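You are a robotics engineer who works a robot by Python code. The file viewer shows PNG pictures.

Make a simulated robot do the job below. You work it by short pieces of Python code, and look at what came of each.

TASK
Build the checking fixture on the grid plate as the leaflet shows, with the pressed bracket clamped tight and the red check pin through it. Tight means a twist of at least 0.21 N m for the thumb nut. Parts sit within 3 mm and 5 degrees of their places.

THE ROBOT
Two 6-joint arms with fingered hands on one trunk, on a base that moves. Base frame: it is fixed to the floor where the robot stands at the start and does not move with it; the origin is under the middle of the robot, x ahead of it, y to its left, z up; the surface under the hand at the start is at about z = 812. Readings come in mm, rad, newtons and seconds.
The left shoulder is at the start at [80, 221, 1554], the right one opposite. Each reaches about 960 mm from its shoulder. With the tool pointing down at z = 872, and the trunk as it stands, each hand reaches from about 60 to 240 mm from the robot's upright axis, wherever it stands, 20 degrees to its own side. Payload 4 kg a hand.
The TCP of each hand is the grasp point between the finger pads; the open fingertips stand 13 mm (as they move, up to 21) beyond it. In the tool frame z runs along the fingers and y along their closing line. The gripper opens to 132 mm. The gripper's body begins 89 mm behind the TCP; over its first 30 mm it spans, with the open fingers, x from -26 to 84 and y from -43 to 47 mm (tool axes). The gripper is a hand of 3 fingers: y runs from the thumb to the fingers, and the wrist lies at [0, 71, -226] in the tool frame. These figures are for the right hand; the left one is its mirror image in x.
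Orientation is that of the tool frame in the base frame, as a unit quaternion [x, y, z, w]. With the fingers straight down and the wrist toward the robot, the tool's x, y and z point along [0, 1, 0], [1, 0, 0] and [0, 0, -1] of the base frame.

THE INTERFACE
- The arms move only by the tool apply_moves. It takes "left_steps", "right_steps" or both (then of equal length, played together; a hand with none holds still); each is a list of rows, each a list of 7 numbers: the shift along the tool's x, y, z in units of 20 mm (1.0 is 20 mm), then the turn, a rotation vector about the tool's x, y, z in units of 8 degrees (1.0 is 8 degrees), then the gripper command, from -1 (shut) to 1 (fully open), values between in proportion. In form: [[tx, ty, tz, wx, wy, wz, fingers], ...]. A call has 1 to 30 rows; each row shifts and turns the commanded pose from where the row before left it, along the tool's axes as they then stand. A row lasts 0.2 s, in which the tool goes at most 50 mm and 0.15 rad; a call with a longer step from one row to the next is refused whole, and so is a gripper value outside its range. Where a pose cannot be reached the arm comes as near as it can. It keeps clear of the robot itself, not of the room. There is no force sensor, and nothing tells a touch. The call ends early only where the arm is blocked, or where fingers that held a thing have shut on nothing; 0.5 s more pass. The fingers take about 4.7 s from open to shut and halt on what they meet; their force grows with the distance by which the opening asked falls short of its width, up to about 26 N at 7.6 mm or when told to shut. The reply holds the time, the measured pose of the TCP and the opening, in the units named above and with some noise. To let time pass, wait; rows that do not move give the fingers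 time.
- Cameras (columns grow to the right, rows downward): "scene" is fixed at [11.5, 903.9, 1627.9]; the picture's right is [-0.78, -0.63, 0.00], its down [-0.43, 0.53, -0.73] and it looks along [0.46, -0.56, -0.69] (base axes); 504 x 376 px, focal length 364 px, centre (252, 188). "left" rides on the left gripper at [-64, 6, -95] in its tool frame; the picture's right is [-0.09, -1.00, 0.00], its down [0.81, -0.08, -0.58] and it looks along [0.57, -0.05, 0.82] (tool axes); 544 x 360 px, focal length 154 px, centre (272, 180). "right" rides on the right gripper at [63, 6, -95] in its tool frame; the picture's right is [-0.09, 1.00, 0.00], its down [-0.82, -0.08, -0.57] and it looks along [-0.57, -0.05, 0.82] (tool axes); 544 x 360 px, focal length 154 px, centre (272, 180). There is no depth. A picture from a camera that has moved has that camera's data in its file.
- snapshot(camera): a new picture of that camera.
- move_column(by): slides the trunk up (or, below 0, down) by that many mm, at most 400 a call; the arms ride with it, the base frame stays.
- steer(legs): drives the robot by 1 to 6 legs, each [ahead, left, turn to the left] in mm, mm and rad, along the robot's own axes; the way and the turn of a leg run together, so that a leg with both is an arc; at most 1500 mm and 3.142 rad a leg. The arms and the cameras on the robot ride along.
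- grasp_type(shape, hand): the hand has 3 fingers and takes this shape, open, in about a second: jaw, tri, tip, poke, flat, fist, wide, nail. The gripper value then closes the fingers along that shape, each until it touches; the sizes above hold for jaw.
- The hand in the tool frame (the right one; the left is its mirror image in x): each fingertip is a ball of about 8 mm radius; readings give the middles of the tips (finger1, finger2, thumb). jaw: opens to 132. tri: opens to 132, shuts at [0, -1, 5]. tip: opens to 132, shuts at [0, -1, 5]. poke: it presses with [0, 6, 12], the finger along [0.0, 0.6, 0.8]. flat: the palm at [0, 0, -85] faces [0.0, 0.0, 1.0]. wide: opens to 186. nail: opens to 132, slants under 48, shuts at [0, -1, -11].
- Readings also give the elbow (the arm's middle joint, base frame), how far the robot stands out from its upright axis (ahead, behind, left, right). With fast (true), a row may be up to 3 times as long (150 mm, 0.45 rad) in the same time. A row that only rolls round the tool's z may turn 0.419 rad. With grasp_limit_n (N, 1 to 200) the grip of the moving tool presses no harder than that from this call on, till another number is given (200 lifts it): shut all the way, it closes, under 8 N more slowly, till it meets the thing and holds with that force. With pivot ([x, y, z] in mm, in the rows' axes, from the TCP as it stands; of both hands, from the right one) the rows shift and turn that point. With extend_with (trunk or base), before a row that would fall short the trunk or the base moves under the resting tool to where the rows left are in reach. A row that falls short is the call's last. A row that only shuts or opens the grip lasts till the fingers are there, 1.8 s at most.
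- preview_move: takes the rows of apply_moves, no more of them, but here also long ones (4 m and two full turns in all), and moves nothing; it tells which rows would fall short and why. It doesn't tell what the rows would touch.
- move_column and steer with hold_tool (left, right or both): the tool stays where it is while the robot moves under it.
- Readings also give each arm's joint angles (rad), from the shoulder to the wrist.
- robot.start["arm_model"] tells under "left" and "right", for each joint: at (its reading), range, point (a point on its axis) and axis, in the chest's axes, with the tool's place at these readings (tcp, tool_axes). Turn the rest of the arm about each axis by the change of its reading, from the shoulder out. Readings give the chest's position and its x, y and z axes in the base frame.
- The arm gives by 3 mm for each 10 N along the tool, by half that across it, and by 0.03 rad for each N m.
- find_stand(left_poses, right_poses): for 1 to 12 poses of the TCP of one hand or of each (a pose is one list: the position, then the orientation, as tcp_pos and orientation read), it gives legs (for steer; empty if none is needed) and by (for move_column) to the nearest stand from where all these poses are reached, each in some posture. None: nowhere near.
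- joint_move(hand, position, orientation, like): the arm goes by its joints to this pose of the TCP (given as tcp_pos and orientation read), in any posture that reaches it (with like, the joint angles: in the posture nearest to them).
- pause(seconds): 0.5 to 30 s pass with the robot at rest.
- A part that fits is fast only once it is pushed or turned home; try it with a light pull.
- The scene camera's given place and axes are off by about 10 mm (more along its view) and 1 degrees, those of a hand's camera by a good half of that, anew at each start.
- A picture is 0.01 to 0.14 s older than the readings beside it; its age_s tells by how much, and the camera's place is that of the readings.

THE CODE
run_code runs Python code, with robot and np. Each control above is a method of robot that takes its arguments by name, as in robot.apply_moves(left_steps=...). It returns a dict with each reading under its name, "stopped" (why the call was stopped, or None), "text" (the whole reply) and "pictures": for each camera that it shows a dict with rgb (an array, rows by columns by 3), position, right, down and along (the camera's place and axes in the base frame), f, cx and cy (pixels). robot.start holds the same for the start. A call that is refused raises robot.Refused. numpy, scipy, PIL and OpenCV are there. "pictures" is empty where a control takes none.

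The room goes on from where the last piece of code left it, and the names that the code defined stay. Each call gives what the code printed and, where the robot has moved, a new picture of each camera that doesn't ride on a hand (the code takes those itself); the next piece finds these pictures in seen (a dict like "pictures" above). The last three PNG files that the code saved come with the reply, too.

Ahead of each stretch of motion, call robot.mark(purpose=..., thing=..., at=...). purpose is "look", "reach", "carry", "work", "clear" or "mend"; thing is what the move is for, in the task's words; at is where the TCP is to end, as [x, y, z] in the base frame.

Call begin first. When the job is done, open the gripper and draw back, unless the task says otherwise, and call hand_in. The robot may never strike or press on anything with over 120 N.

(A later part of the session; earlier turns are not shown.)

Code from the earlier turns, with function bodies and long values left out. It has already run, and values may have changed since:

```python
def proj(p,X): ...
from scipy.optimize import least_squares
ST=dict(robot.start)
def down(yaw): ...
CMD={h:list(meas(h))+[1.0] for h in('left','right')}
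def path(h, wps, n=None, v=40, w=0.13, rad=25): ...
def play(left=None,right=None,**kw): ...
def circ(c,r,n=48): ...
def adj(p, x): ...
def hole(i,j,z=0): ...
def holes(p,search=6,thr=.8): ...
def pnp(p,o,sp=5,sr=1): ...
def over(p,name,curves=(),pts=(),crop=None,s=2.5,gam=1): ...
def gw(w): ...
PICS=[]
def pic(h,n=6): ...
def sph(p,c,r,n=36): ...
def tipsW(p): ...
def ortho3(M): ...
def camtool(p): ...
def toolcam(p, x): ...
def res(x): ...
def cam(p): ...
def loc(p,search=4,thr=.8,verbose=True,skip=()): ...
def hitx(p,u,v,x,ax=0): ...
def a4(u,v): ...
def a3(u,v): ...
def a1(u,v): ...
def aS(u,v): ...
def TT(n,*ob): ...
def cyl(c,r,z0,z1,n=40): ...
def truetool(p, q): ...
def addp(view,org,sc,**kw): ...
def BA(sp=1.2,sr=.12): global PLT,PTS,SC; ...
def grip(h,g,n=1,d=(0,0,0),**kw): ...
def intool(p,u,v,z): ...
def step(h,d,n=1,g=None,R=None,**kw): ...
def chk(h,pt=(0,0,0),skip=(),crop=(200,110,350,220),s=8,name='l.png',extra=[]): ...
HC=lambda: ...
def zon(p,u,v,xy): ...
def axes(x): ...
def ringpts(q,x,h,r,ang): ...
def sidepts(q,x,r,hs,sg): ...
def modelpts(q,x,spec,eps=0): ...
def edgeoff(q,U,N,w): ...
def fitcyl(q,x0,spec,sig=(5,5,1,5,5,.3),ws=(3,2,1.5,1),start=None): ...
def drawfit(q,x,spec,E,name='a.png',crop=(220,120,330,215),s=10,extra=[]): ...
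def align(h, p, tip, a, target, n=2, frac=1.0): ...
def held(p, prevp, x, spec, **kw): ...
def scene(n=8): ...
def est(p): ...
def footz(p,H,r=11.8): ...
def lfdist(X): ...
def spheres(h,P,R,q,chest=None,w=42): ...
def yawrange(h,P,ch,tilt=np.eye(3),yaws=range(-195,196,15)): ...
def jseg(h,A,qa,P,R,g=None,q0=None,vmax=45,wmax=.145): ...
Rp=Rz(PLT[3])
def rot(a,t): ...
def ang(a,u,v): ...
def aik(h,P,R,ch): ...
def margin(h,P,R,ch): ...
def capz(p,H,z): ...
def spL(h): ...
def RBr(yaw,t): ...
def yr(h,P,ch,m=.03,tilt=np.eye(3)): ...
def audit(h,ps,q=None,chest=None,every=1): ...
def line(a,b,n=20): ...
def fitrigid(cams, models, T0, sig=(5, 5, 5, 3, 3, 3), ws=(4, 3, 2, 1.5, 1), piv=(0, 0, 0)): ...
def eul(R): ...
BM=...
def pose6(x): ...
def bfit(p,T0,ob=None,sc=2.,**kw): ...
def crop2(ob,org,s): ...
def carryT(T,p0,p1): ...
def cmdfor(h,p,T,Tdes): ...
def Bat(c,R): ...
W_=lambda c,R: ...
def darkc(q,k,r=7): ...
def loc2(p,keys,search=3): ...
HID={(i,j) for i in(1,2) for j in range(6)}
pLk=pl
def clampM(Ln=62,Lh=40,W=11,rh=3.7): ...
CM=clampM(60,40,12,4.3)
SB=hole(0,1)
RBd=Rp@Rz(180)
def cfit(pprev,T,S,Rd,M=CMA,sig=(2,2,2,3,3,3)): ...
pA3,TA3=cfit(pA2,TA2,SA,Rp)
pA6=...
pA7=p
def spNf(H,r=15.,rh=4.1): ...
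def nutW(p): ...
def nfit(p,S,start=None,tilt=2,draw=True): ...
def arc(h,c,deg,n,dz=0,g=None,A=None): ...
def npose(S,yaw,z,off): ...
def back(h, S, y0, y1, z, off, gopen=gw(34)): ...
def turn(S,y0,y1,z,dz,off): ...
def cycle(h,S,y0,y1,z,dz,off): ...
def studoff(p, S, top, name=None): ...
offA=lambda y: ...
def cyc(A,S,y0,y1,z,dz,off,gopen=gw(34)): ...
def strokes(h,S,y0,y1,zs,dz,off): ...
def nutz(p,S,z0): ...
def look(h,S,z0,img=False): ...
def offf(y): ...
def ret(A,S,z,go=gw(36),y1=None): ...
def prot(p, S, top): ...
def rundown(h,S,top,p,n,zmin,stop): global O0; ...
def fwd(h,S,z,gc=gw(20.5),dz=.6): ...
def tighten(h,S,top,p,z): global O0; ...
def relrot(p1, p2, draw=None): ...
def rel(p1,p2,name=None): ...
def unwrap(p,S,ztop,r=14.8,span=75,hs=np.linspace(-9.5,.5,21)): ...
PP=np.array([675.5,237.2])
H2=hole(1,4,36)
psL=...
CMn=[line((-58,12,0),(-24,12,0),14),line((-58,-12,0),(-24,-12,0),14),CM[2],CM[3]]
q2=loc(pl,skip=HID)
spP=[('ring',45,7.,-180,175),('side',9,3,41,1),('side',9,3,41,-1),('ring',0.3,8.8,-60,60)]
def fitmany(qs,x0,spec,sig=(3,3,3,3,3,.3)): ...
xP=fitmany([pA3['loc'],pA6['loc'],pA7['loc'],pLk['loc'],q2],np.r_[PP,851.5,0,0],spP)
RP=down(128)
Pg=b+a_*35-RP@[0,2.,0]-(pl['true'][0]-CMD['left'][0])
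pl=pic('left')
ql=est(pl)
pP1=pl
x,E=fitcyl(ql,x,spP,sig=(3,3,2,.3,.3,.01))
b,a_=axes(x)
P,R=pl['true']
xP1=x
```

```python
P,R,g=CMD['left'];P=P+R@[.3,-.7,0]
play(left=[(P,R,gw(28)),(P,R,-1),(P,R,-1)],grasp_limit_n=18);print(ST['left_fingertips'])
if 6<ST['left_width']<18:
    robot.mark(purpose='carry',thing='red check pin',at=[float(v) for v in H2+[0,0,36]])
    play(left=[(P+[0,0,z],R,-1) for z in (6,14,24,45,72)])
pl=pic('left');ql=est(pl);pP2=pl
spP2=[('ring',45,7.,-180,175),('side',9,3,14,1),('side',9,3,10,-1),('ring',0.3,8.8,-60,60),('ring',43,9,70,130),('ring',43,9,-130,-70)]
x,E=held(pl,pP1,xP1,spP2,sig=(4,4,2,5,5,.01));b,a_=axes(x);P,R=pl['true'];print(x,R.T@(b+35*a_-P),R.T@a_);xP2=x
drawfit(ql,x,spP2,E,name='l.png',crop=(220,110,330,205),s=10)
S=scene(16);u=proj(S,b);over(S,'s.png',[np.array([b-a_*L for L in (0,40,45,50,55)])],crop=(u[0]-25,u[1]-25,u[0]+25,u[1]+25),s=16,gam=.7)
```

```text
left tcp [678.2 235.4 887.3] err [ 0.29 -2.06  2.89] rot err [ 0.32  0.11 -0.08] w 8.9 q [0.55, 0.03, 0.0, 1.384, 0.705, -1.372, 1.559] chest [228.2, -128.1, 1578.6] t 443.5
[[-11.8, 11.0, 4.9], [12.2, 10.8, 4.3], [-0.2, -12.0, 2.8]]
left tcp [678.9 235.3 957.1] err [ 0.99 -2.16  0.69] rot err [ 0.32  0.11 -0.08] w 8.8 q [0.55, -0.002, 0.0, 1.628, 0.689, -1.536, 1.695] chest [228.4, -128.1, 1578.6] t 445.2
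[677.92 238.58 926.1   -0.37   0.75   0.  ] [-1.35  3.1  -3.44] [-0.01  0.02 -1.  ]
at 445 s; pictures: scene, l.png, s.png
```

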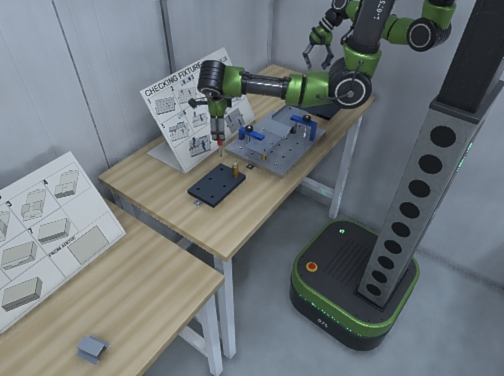

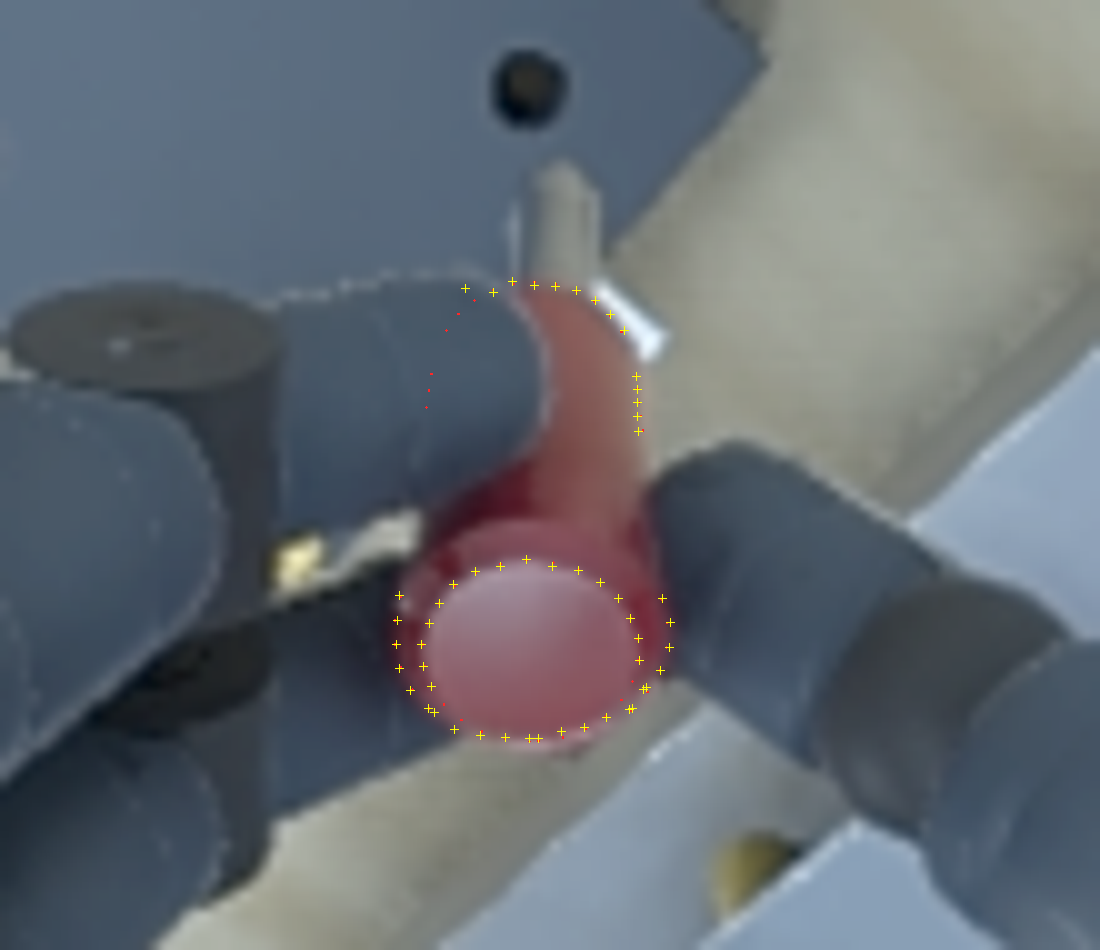

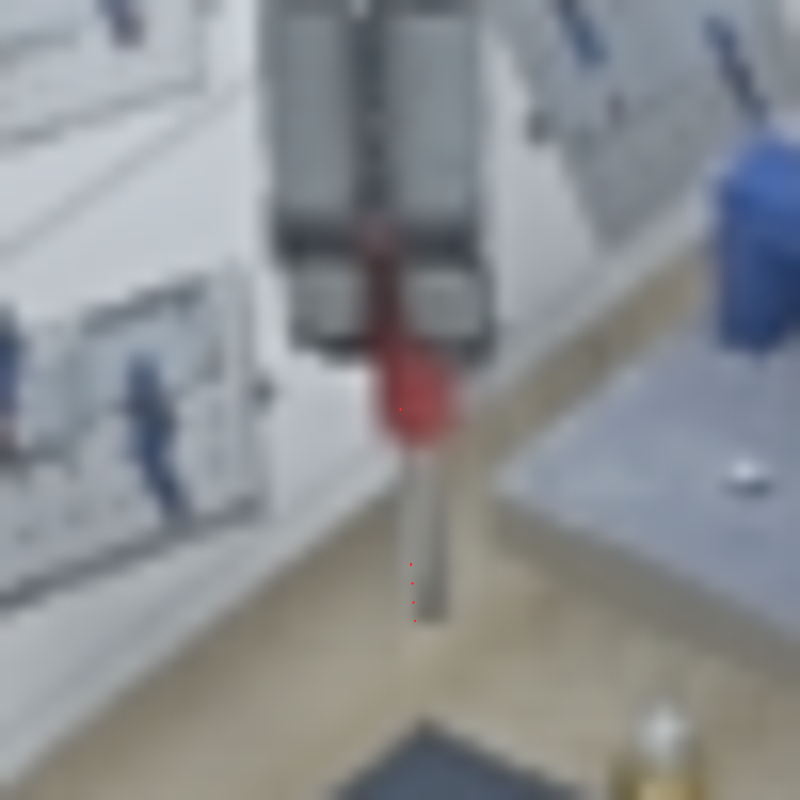

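```python
R=CMD['left'][1];off=np.array([-1.5,-2.5,1.]);Pe=H2+[0,0,85+16]-R@[0,1.5,0]-off
psL=path('left',[((660,190,972),None,-1),(Pe+[3,8,13],None,-1),(Pe,None,-1,15)]);audit('left',psL,every=2)
play(left=psL)
p=chk('left',skip=HID,crop=None,s=2,name='l0.png');pP3=p
over(p['loc'],'l.png',[circ(H2,5.2,16)],crop=(245,105,305,195),s=12,gam=.8)
pr=pic('right',12);qr=cam(pr);u=proj(qr,H2+[0,0,40]);over(qr,'r.png',[circ(H2,5.2,8)],crop=(u[0]-30,u[1]-30,u[0]+30,u[1]+30),s=14,gam=.7)
```

```text
0 [665. 203. 968.] tilt 0 [ 0.5  -0.07  1.72  0.69 -1.52  1.76] e 0.0 leaf 155 zmin 953 ymin 21
2 [636. 131. 971.] tilt 0 [ 0.33 -0.21  1.87  0.66 -1.42  1.89] e 0.0 leaf 187 zmin 957 ymin 1
4 [607.  60. 969.] tilt 0 [ 0.11 -0.33  1.96  0.61 -1.27  2.06] e 0.0 leaf 216 zmin 955 ymin 2
5 [605.  53. 957.] tilt 0 [ 0.08 -0.33  1.93  0.6  -1.22  2.06] e 0.0 leaf 212 zmin 943 ymin -4
left tcp [603.3  50.7 958.6] err [-1.22 -2.28  1.42] rot err [ 0.32  0.11 -0.08] w 8.8 q [0.056, -0.344, 0.0, 1.946, 0.588, -1.218, 2.084] chest [228.0, -128.5, 1578.6] t 447.0
loc 6 shift [-1.81 -0.33 -0.53] rot [-0.03 -0.1   0.08] rms 0.072
true [602.61  50.52 958.33] true-cmd [-1.91 -2.45  1.15] pt [602.61  50.52 958.33] tips [[-11.8, 11.0, 4.9], [12.2, 10.8, 4.3], [-0.2, -12.0, 2.8]]
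at 447 s; pictures: scene, l0.png, l.png, r.png
```

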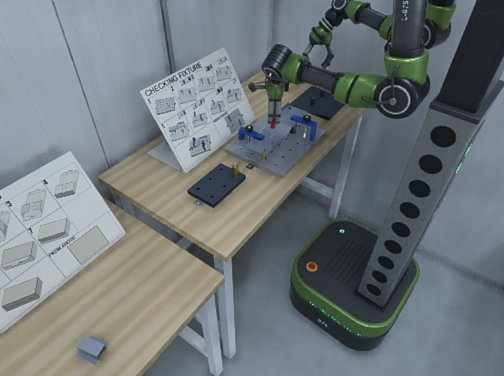

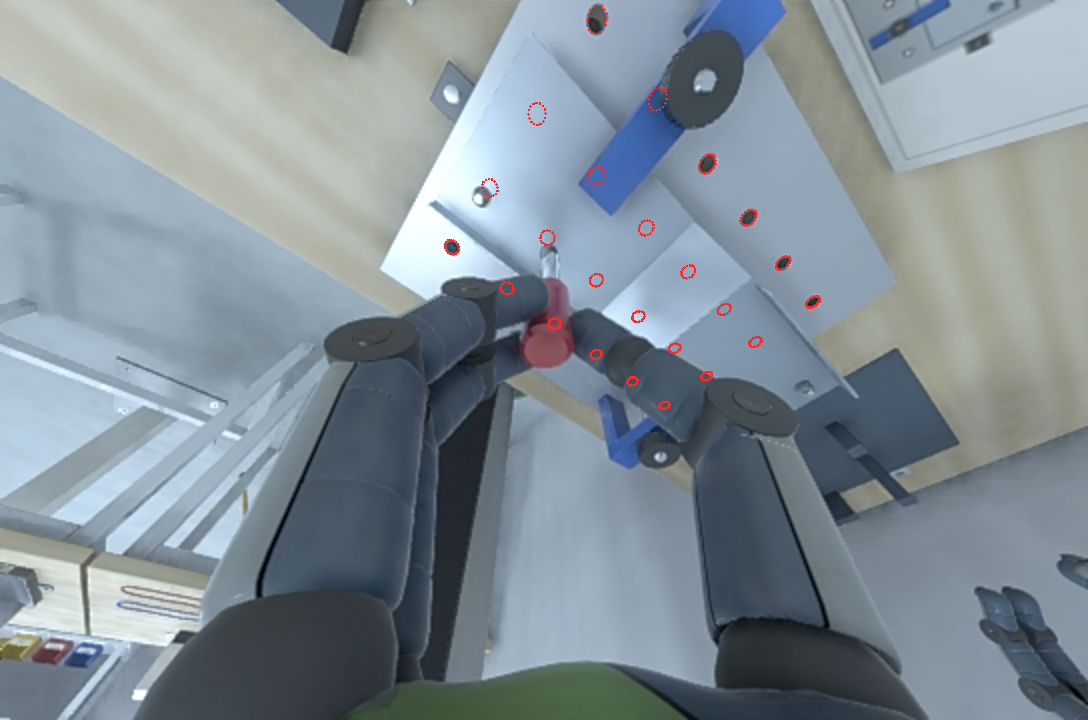

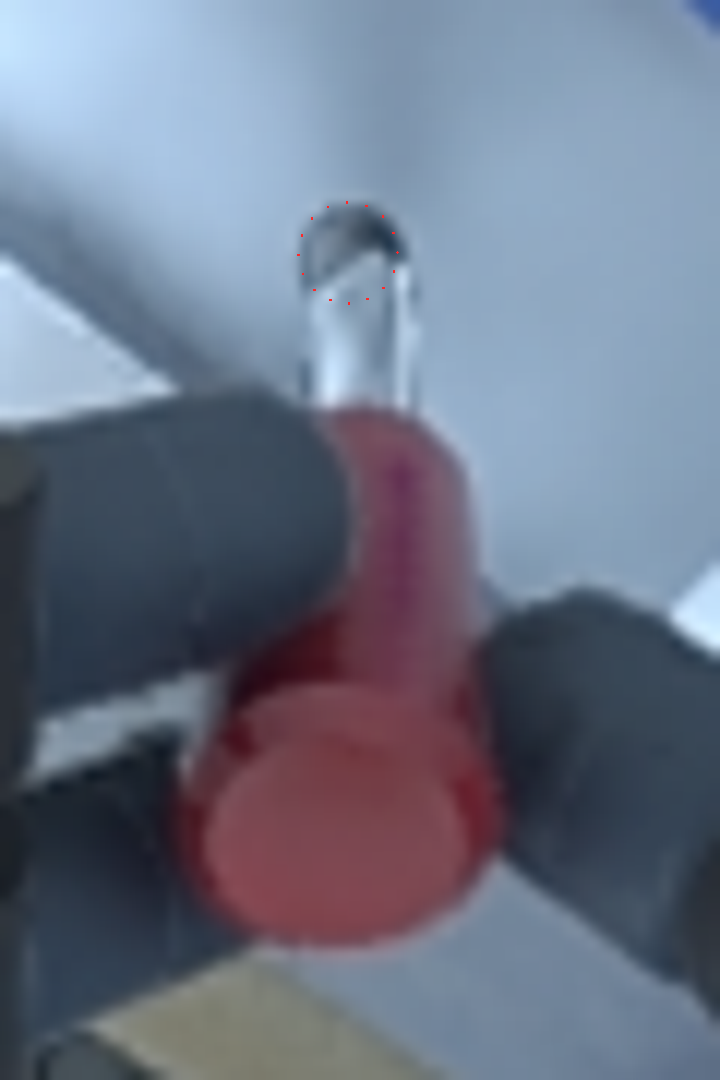

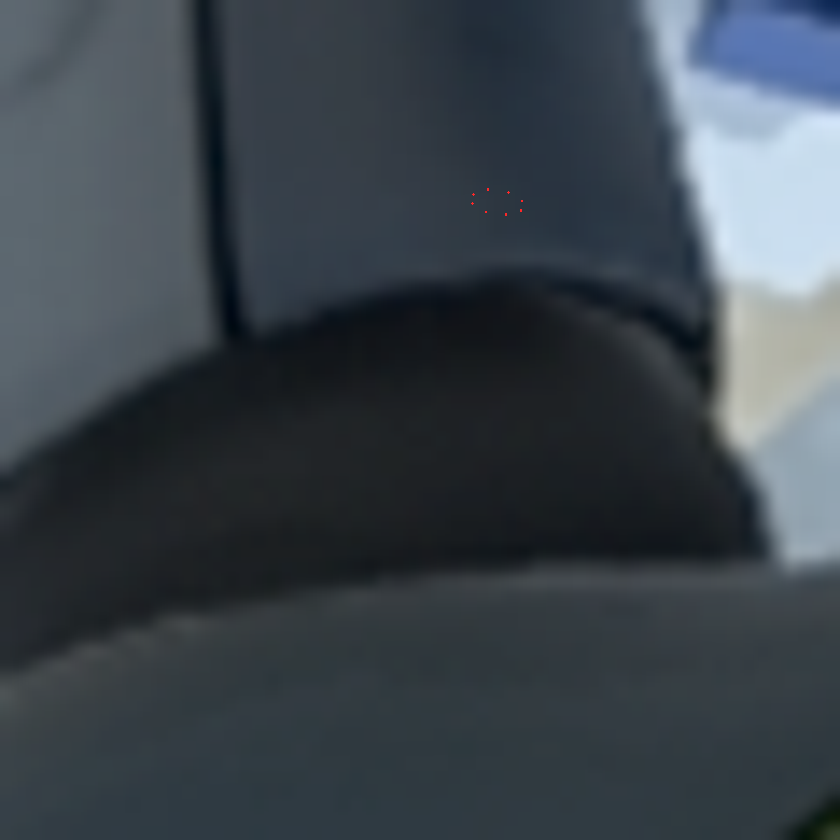

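```python
spQ=[('ring',45,7.1,-180,175),('side',9,3,20,1),('ring',0.3,8.8,-5,70),('ring',43,9.1,-75,75),('ring',43,9.1,75,130),('ring',43,9.1,-130,-75),('side',4.8,-38,-22,1),('side',4.8,-38,-22,-1)]
def pinfit(p,mark=.3,name=None,spec=spQ):
    q=p['loc'];P,R=p['true']
    def X(y):
        a=R@np.array([y[2],y[3],-1.]);a/=np.linalg.norm(a);b=P+R@np.array([y[0],y[1],y[4]])-35*a;return np.r_[b,np.degrees(np.arctan(a[:2]/a[2])),y[5]]
    y0=np.array([0.1,2.5,0,.02,mark,0]);y=y0.copy()
    for w in (3,2,1.5,1):
        x=X(y);U=proj(q,modelpts(q,x,spec));Tn=proj(q,modelpts(q,x,spec,.2))-U;Tn/=np.linalg.norm(Tn,axis=1)[:,None];N=Tn[:,::-1]*[1,-1];d,g=edgeoff(q,U,N,w);E=U+d[:,None]*N;W=np.clip(g/15,0,1)
        y=least_squares(lambda y:np.r_[W*((proj(q,modelpts(q,X(y),spec))-E)*N).sum(1)/.3,(y-y0)/[.3,2,.05,.05,.05,.1]],y,loss='soft_l1').x
    x=X(y);print(p['id'],y.round(3).tolist())
    if name: drawfit(q,x,spec,E[W>.3],name=name,crop=(245,105,305,195),s=12,extra=[ringpts(q,x,-49,2,np.arange(0,360,30)),ringpts(q,x,-43,4.8,np.arange(0,360,30))])
    return x,y
x1,y1=pinfit(pP1,.6,'a.png',spQ[:6]);x2,y2=pinfit(pP2,.3,'b.png');x3,y3=pinfit(pP3,.3,'c.png')
b,a_=axes(x3);print(b-49*a_-H2,x3[3:5])
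```

```text
180 [0.293, 1.358, 0.016, 0.007, 0.597, 0.054]
181 [1.023, 2.643, -0.0, 0.043, 0.289, 0.207]
182 [0.989, 2.549, -0.001, 0.046, 0.285, 0.179]
[ 0.35 -2.44 16.95] [-1.49  1.85]
at 447 s; pictures: a.png, b.png, c.png
```

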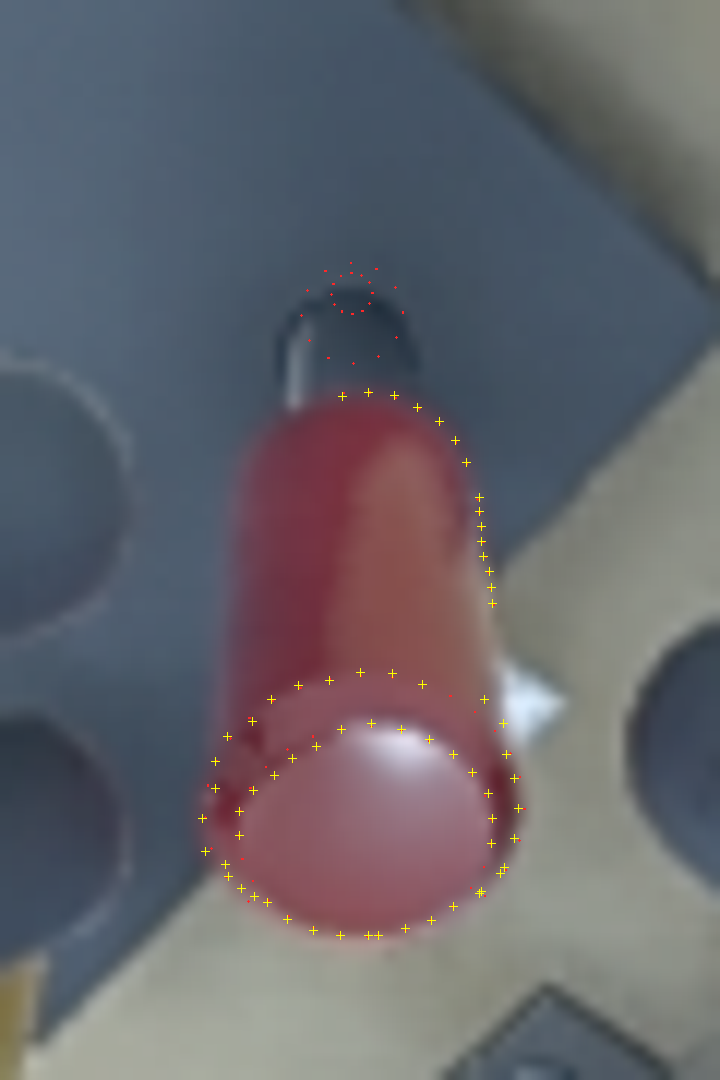

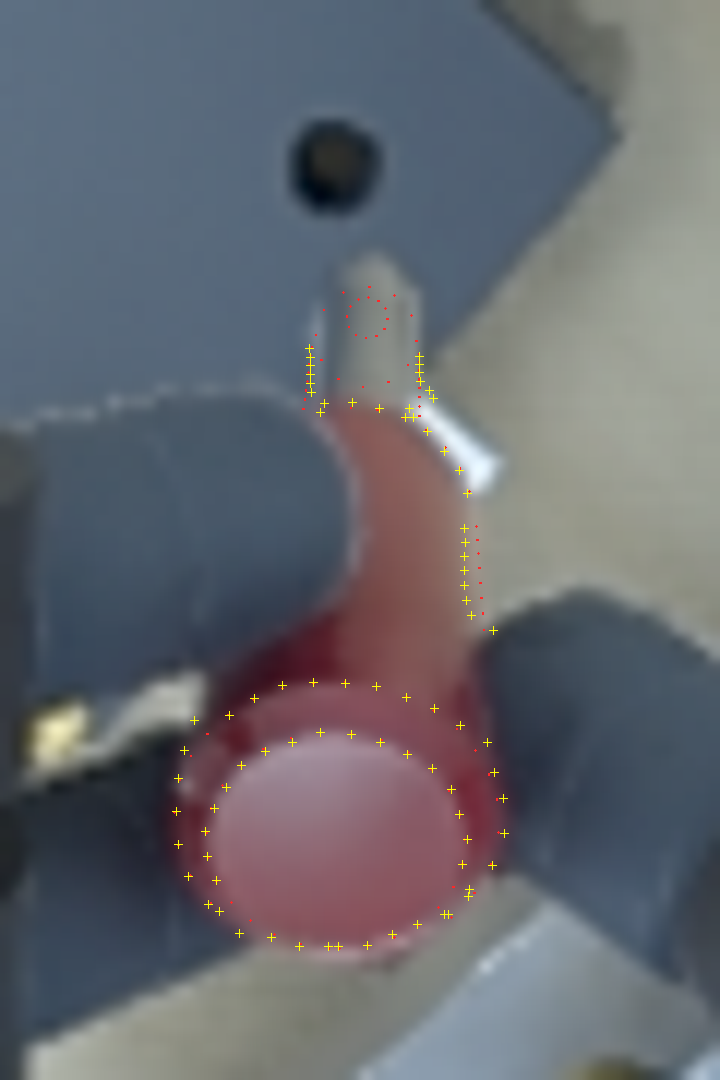

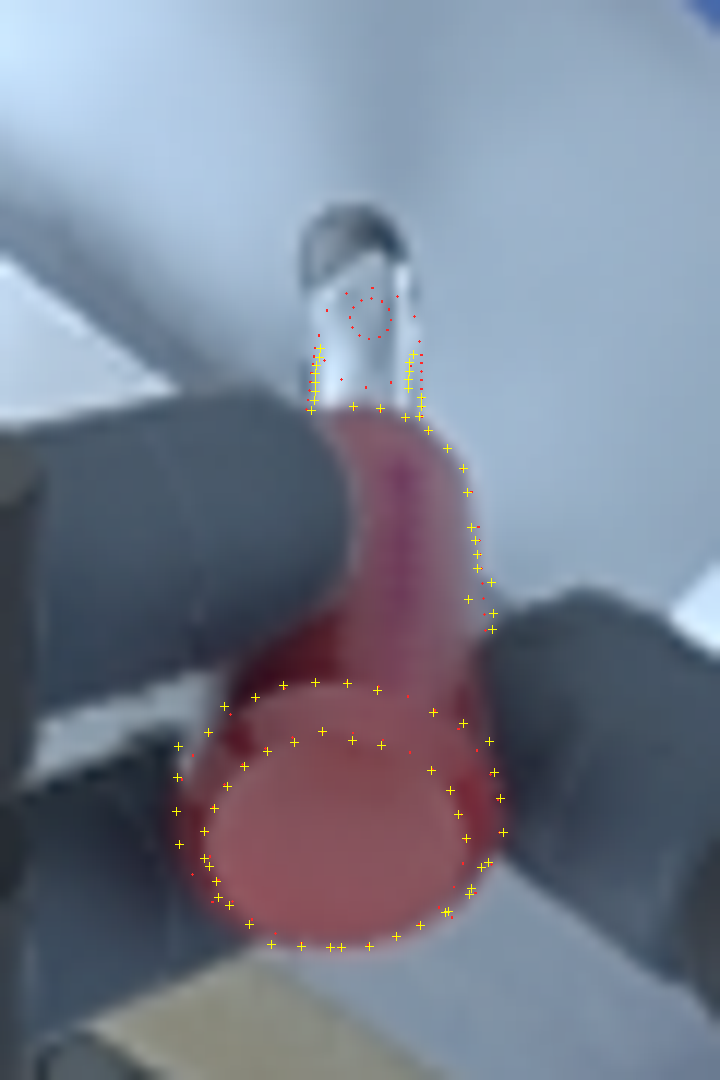

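```python
spR=[('ring',45,7.2,-180,175),('ring',0.3,8.85,-5,55),('ring',43,9.25,-75,75),('ring',43,9.25,75,130),('ring',43,9.25,-130,-75),('side',4.9,-44,-26,1),('side',4.9,-44,-26,-1),('ring',-48,4.8,-60,60),('ring',-48,4.8,-40,40)]
def pinfit(p,y0,name=None,spec=spR):
    q=p['loc'];P,R=p['true']
    def X(y):
        a=R@np.array([y[2],y[3],-1.]);a/=np.linalg.norm(a);b=P+R@np.array([y[0],y[1],y[4]])-35*a;return np.r_[b,np.degrees(np.arctan(a[:2]/a[2])),y[5]]
    y0=np.array(y0,float);y=y0.copy()
    for w in (2,1.5,1):
        x=X(y);U=proj(q,modelpts(q,x,spec));Tn=proj(q,modelpts(q,x,spec,.2))-U;Tn/=np.linalg.norm(Tn,axis=1)[:,None];N=Tn[:,::-1]*[1,-1];d,g=edgeoff(q,U,N,w);E=U+d[:,None]*N;W=np.clip(g/15,0,1)
        y=least_squares(lambda y:np.r_[W*((proj(q,modelpts(q,X(y),spec))-E)*N).sum(1)/.3,(y-y0)/[.3,2,.05,.05,.3,.01]],y,loss='soft_l1').x
    x=X(y);print(p['id'],y.round(3).tolist())
    if name: drawfit(q,x,spec,E[W>.3],name=name,crop=(255,115,295,155),s=22)
    return x,y
x2,y2=pinfit(pP2,[.2,2.6,.02,.043,-.5,0],'b.png');x3,y3=pinfit(pP3,[.2,2.6,.02,.043,-.5,0],'c.png')
b,a_=axes(x3);print(b-49.5*a_-H2,x3[3:5])
T,E=fitrigid([pP3['loc']],[[c for k,c in enumerate(BM) if k not in(1,4,5)]],(hole(1,5,36),Rp),sig=(2,2,.3,.1,.1,1),piv=(25,-125,12.5),ws=(2,1.5,1));print('bracket',T[0]-hole(1,5,36),eul(T[1]@Rp.T),'hole2',T[0]+T[1]@[0,-50,0]-H2)
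S=scene(24);u=proj(S,b);over(S,'s.png',[np.array([b-a_*L for L in (-45,0,49.5)]),np.array([H2,hole(1,4),hole(0,4),hole(1,5,46)])],crop=(u[0]-25,u[1]-15,u[0]+25,u[1]+35),s=16,gam=.7)
```

```text
181 [0.234, 2.658, 0.004, 0.046, -0.901, 0.001]
182 [0.318, 2.697, 0.003, 0.037, -0.784, -0.001]
[ 0.64 -1.14 17.49] [-1.38  1.31]
bracket [-0.41 -0.83  0.46] [0.23 0.   0.04] hole2 [-0.37 -0.82  0.25]
at 447 s; pictures: b.png, c.png, s.png
```

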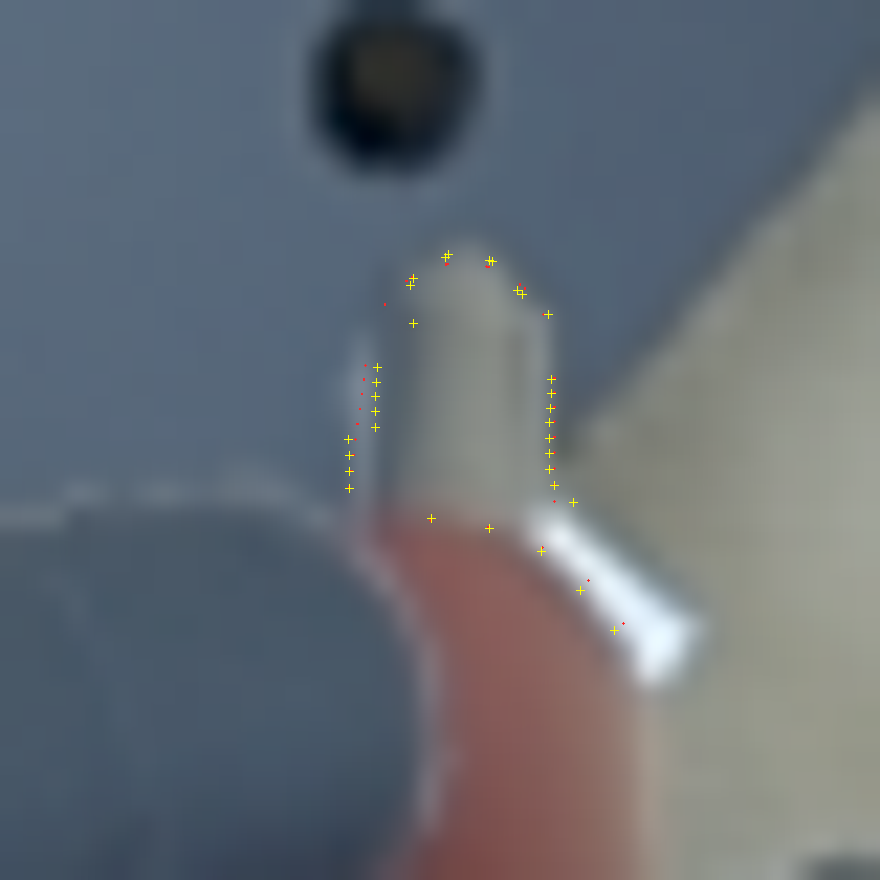

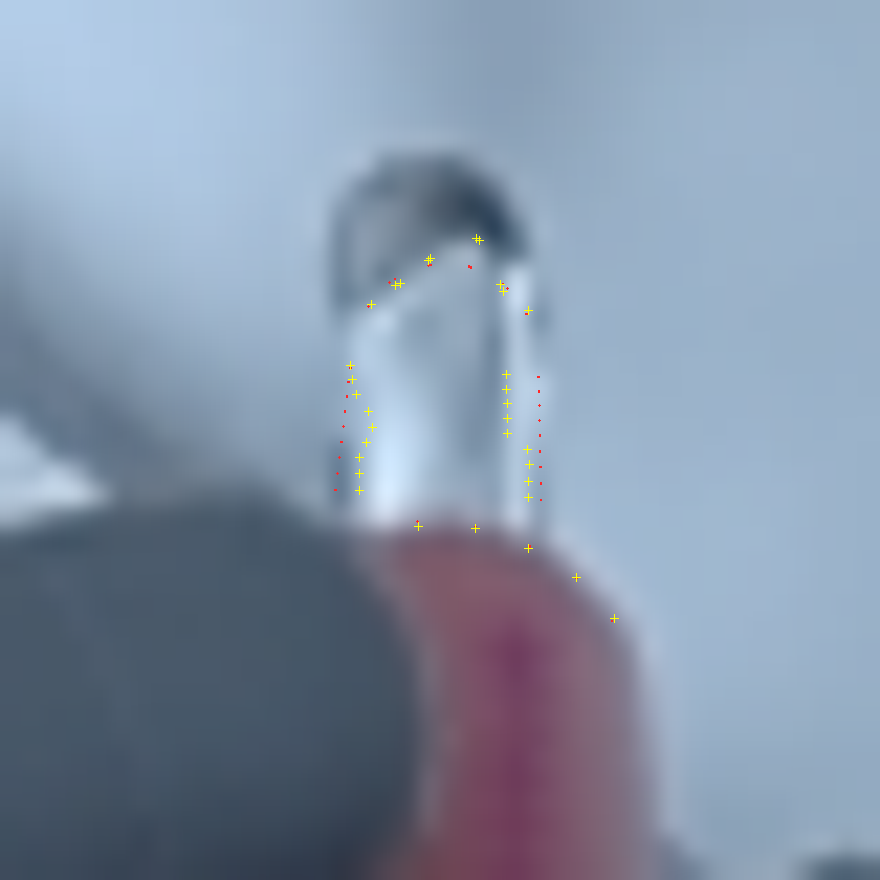

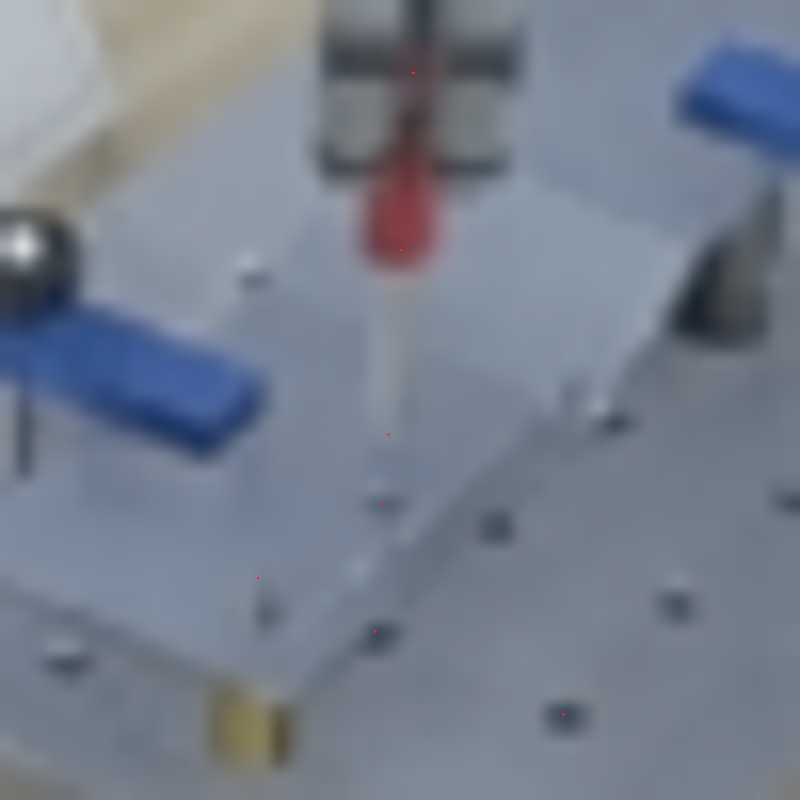

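```python
na=np.array([.005,.046,-1.]);na/=np.linalg.norm(na);nb=np.array([.27,2.67,-.85])-84.5*na
HT=H2+[-.2,-.4,0]
b,a_=nutW(pP3);print(b-HT,a_)
align('left',pP3,b,a_,HT+[0,0,5],n=2)
p=chk('left',skip=HID,name=None);b,a_=nutW(p);print(b-HT,a_)
d=np.r_[(HT-b)[:2]*.9,0]
if np.linalg.norm(d)>.6:
    step('left',d+[0,0,2.5-(b[2]-HT[2])],1)
    p=chk('left',skip=HID,name=None);b,a_=nutW(p);print(b-HT,a_)
pP4=p;over(p['loc'],'l.png',[],crop=(255,115,295,155),s=22,gam=.8)
S=scene(24);u=proj(S,H2);over(S,'s.png',[],crop=(u[0]-25,u[1]-30,u[0]+25,u[1]+20),s=16,gam=.7)
```

```text
[ 1.49 -1.23 17.59] [-0.03  0.03  1.  ]
left tcp [605.6  49.2 945.5] err [-0.02 -2.6   0.95] rot err [ 0.47 -0.2   0.06] w 8.7 q [0.026, -0.325, 0.0, 1.901, 0.55, -1.201, 2.11] chest [227.7, -128.8, 1578.6] t 447.9
loc 5 shift [ 0.09 -0.47 -0.39] rot [ 0.   -0.02  0.04] rms 0.072
true [603.24  49.45 945.46] true-cmd [-2.38 -2.35  0.91] pt [603.24  49.45 945.46] tips [[-11.8, 11.0, 4.9], [12.2, 10.8, 4.3], [-0.2, -12.0, 2.8]]
[0.05 0.09 4.74] [-0.01  0.    1.  ]
at 448 s; pictures: scene, l.png, s.png
```

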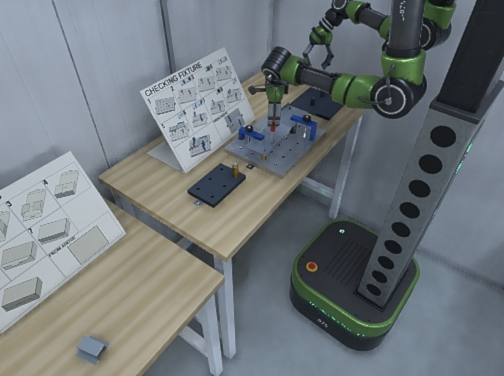

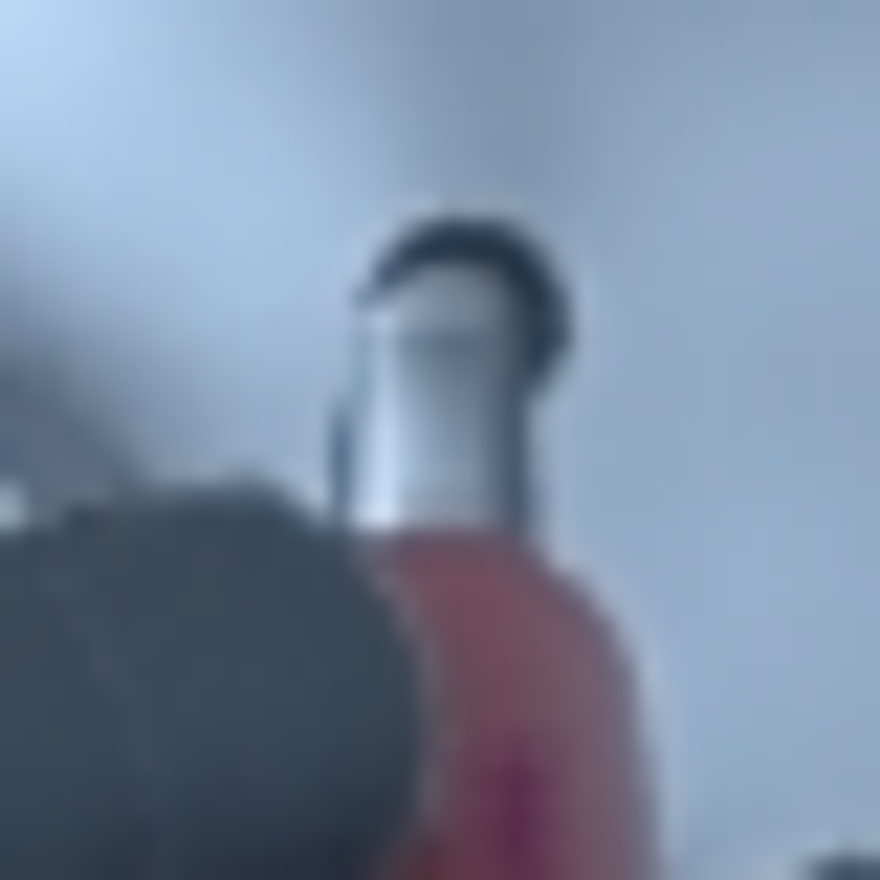

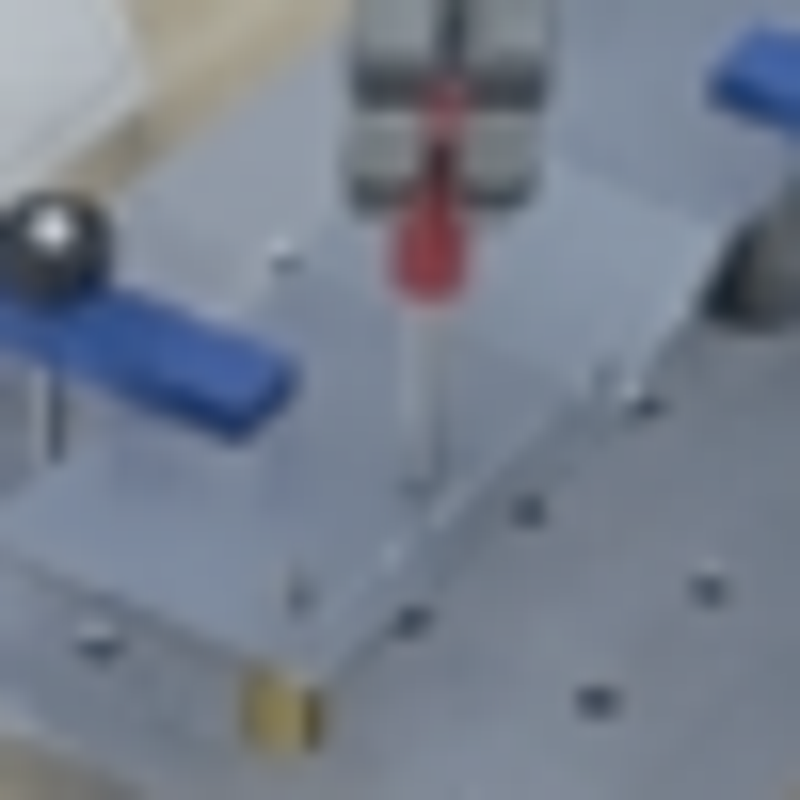

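```python
P,R,g=CMD['left'];d=R@np.array([0,-.7,0]);d[2]=0
play(left=[(P+d+[0,0,-z],R,g) for z in (2,5,8,11)])
p=chk('left',skip=HID,name=None);b,a_=nutW(p);print(b-HT,a_);pP5=p
over(p['loc'],'l.png',[],crop=(245,105,305,195),s=12,gam=.8)
```

```text
left tcp [604.9  48.5 935.1] err [-1.15 -2.75  1.55] rot err [ 0.33 -0.13  0.06] w 8.7 q [0.021, -0.316, 0.0, 1.862, 0.555, -1.173, 2.098] chest [227.7, -128.7, 1578.6] t 449.2
loc 5 shift [-0.37 -1.15 -0.26] rot [-0.01 -0.02  0.06] rms 0.052
true [604.43  48.09 934.22] true-cmd [-1.63 -3.16  0.67] pt [604.43  48.09 934.22] tips [[-11.8, 11.0, 4.9], [12.2, 10.8, 4.3], [-0.2, -12.0, 2.8]]
[ 0.85 -1.35 -6.49] [-0.  0.  1.]
at 450 s; pictures: scene, l.png
```

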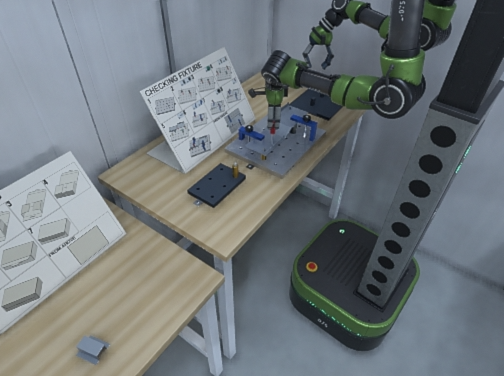

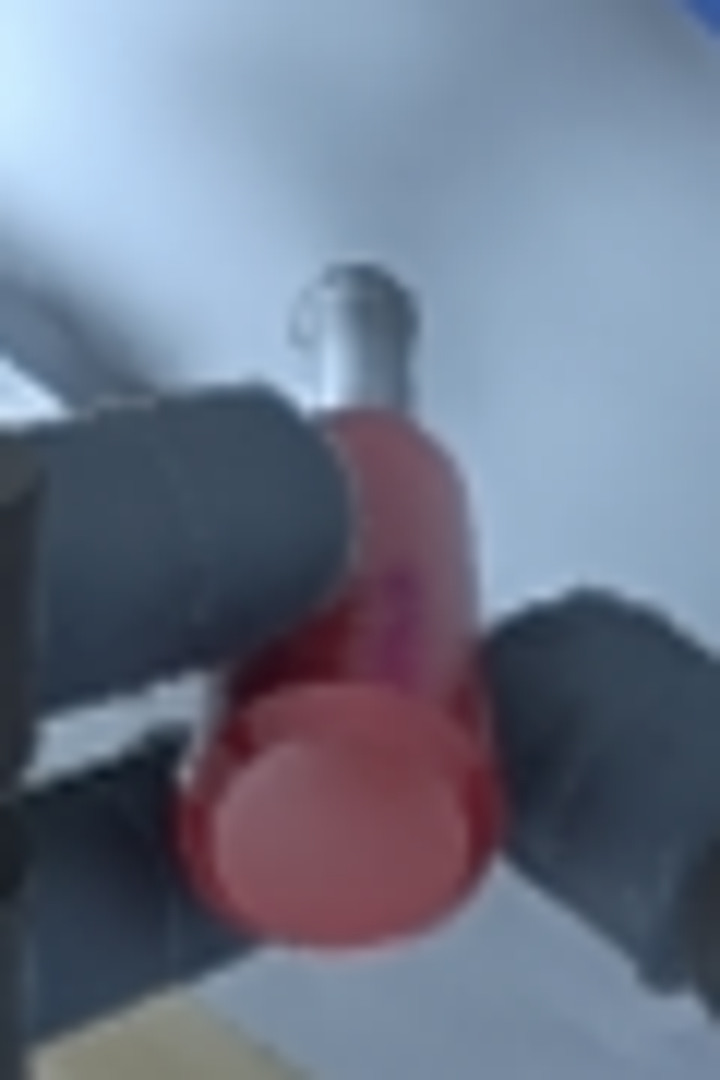

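```python
P,R,g=CMD['left'];d=np.array([-.25,1.0,0]);HT2=H2+[.3,-.4,0]
play(left=[(P+d+[0,0,-z],R,g) for z in (7,17,25)])
p=chk('left',skip=HID,name=None);b,a_=nutW(p);print(b-HT2,a_);pP6=p
P,R,g=CMD['left'];d=np.r_[(HT2-b)[:2]*.8,0];dz=b[2]-HT2[2]+40.5
if np.linalg.norm(d)<1.5:
    play(left=[(P+d+[0,0,-dz*f],R,g) for f in (.2,.5,.75,1)])
    p=chk('left',skip=HID,name=None);b,a_=nutW(p);print(b-HT2,a_);pP7=p
over(p['loc'],'l.png',[],crop=(245,105,305,195),s=12,gam=.8)
S=scene(24);u=proj(S,H2);over(S,'s.png',[],crop=(u[0]-25,u[1]-30,u[0]+25,u[1]+20),s=16,gam=.7)
```

```text
left tcp [605.7  50.2 909.2] err [-0.1  -2.05  0.65] rot err [ 0.18 -0.05 -0.05] w 8.7 q [0.028, -0.309, 0.0, 1.784, 0.574, -1.117, 2.051] chest [227.7, -128.8, 1578.6] t 451.6
loc 6 shift [-1.21 -1.28  0.4 ] rot [-0.02  0.01  0.03] rms 0.158
true [603.37  49.92 909.68] true-cmd [-2.44 -2.33  1.13] pt [603.37  49.92 909.68] tips [[-11.8, 11.0, 4.9], [12.2, 10.8, 4.3], [-0.2, -12.0, 2.8]]
[ -0.59   0.4  -31.03] [-0.  0.  1.]
left tcp [605.4  50.8 901.6] err [-0.87 -1.13  2.51] rot err [ 0.18 -0.05 -0.05] w 8.7 q [0.028, -0.302, 0.0, 1.752, 0.581, -1.096, 2.035] chest [227.8, -128.9, 1578.0] t 452.9
loc 5 shift [-2.   -0.83 -1.22] rot [ 0.   -0.04  0.03] rms 0.072
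true [603.58  49.48 900.87] true-cmd [-2.69 -2.45  1.78] pt [603.58  49.48 900.87] tips [[-11.8, 11.0, 4.9], [12.2, 10.8, 4.3], [-0.2, -12.0, 2.8]]
[ -0.3    0.06 -39.85] [-0.  0.  1.]
at 453 s; pictures: scene, l.png, s.png
```

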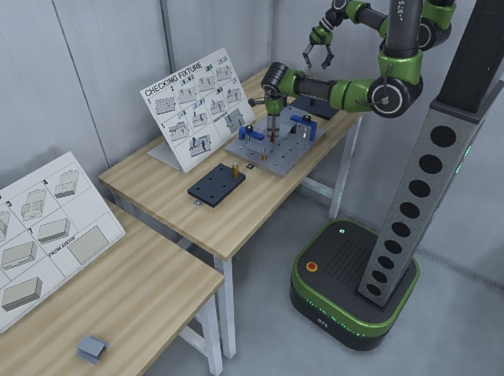

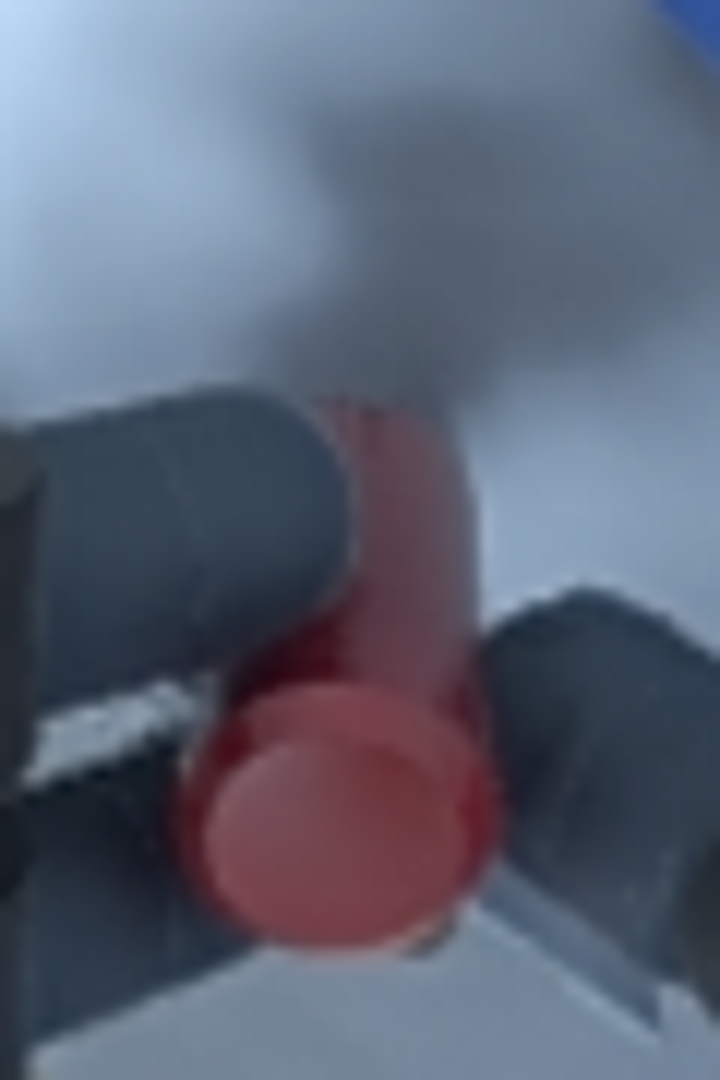

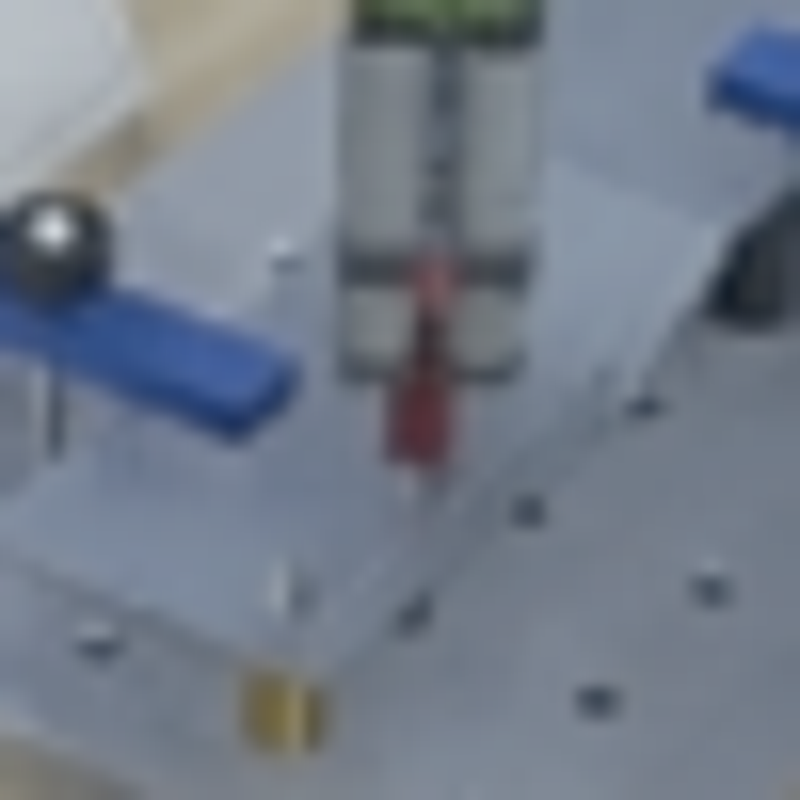

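```python
P,R,g=CMD['left'];d=np.array([.2,0,0])
play(left=[(P+d+[0,0,-z],R,g) for z in (3.5,7,9.5,11.5)])
p=chk('left',skip=HID,name=None);b,a_=nutW(p);print(b-HT2,a_);pP8=p
x,y=pinfit(p,[.27,2.67,.005,.046,-.85,0],None,[spR[0]]+spR[2:5])
over(p['loc'],'l.png',[],crop=(200,90,350,220),s=7,gam=.8)
S=scene(24);u=proj(S,H2);over(S,'s.png',[],crop=(u[0]-25,u[1]-30,u[0]+25,u[1]+20),s=16,gam=.7)
```

```text
left tcp [605.6  48.8 889.5] err [-0.87 -3.13  1.91] rot err [ 0.18 -0.05 -0.05] w 9.4 q [0.028, -0.293, 0.0, 1.71, 0.592, -1.072, 2.016] chest [227.5, -129.2, 1578.0] t 454.0
loc 5 shift [-1.58 -0.77 -0.31] rot [-0.02  0.03 -0.  ] rms 0.067
true [604.03  49.18 889.33] true-cmd [-2.44 -2.75  1.75] pt [604.03  49.18 889.33] tips [[-11.4, 10.5, 5.3], [12.2, 10.8, 4.3], [-0.2, -12.0, 2.8]]
[  0.11  -0.3  -51.38] [-0.  0.  1.]
188 [0.112, 2.705, 0.007, 0.046, -1.631, 0.004]
at 454 s; pictures: scene, l.png, s.png
```

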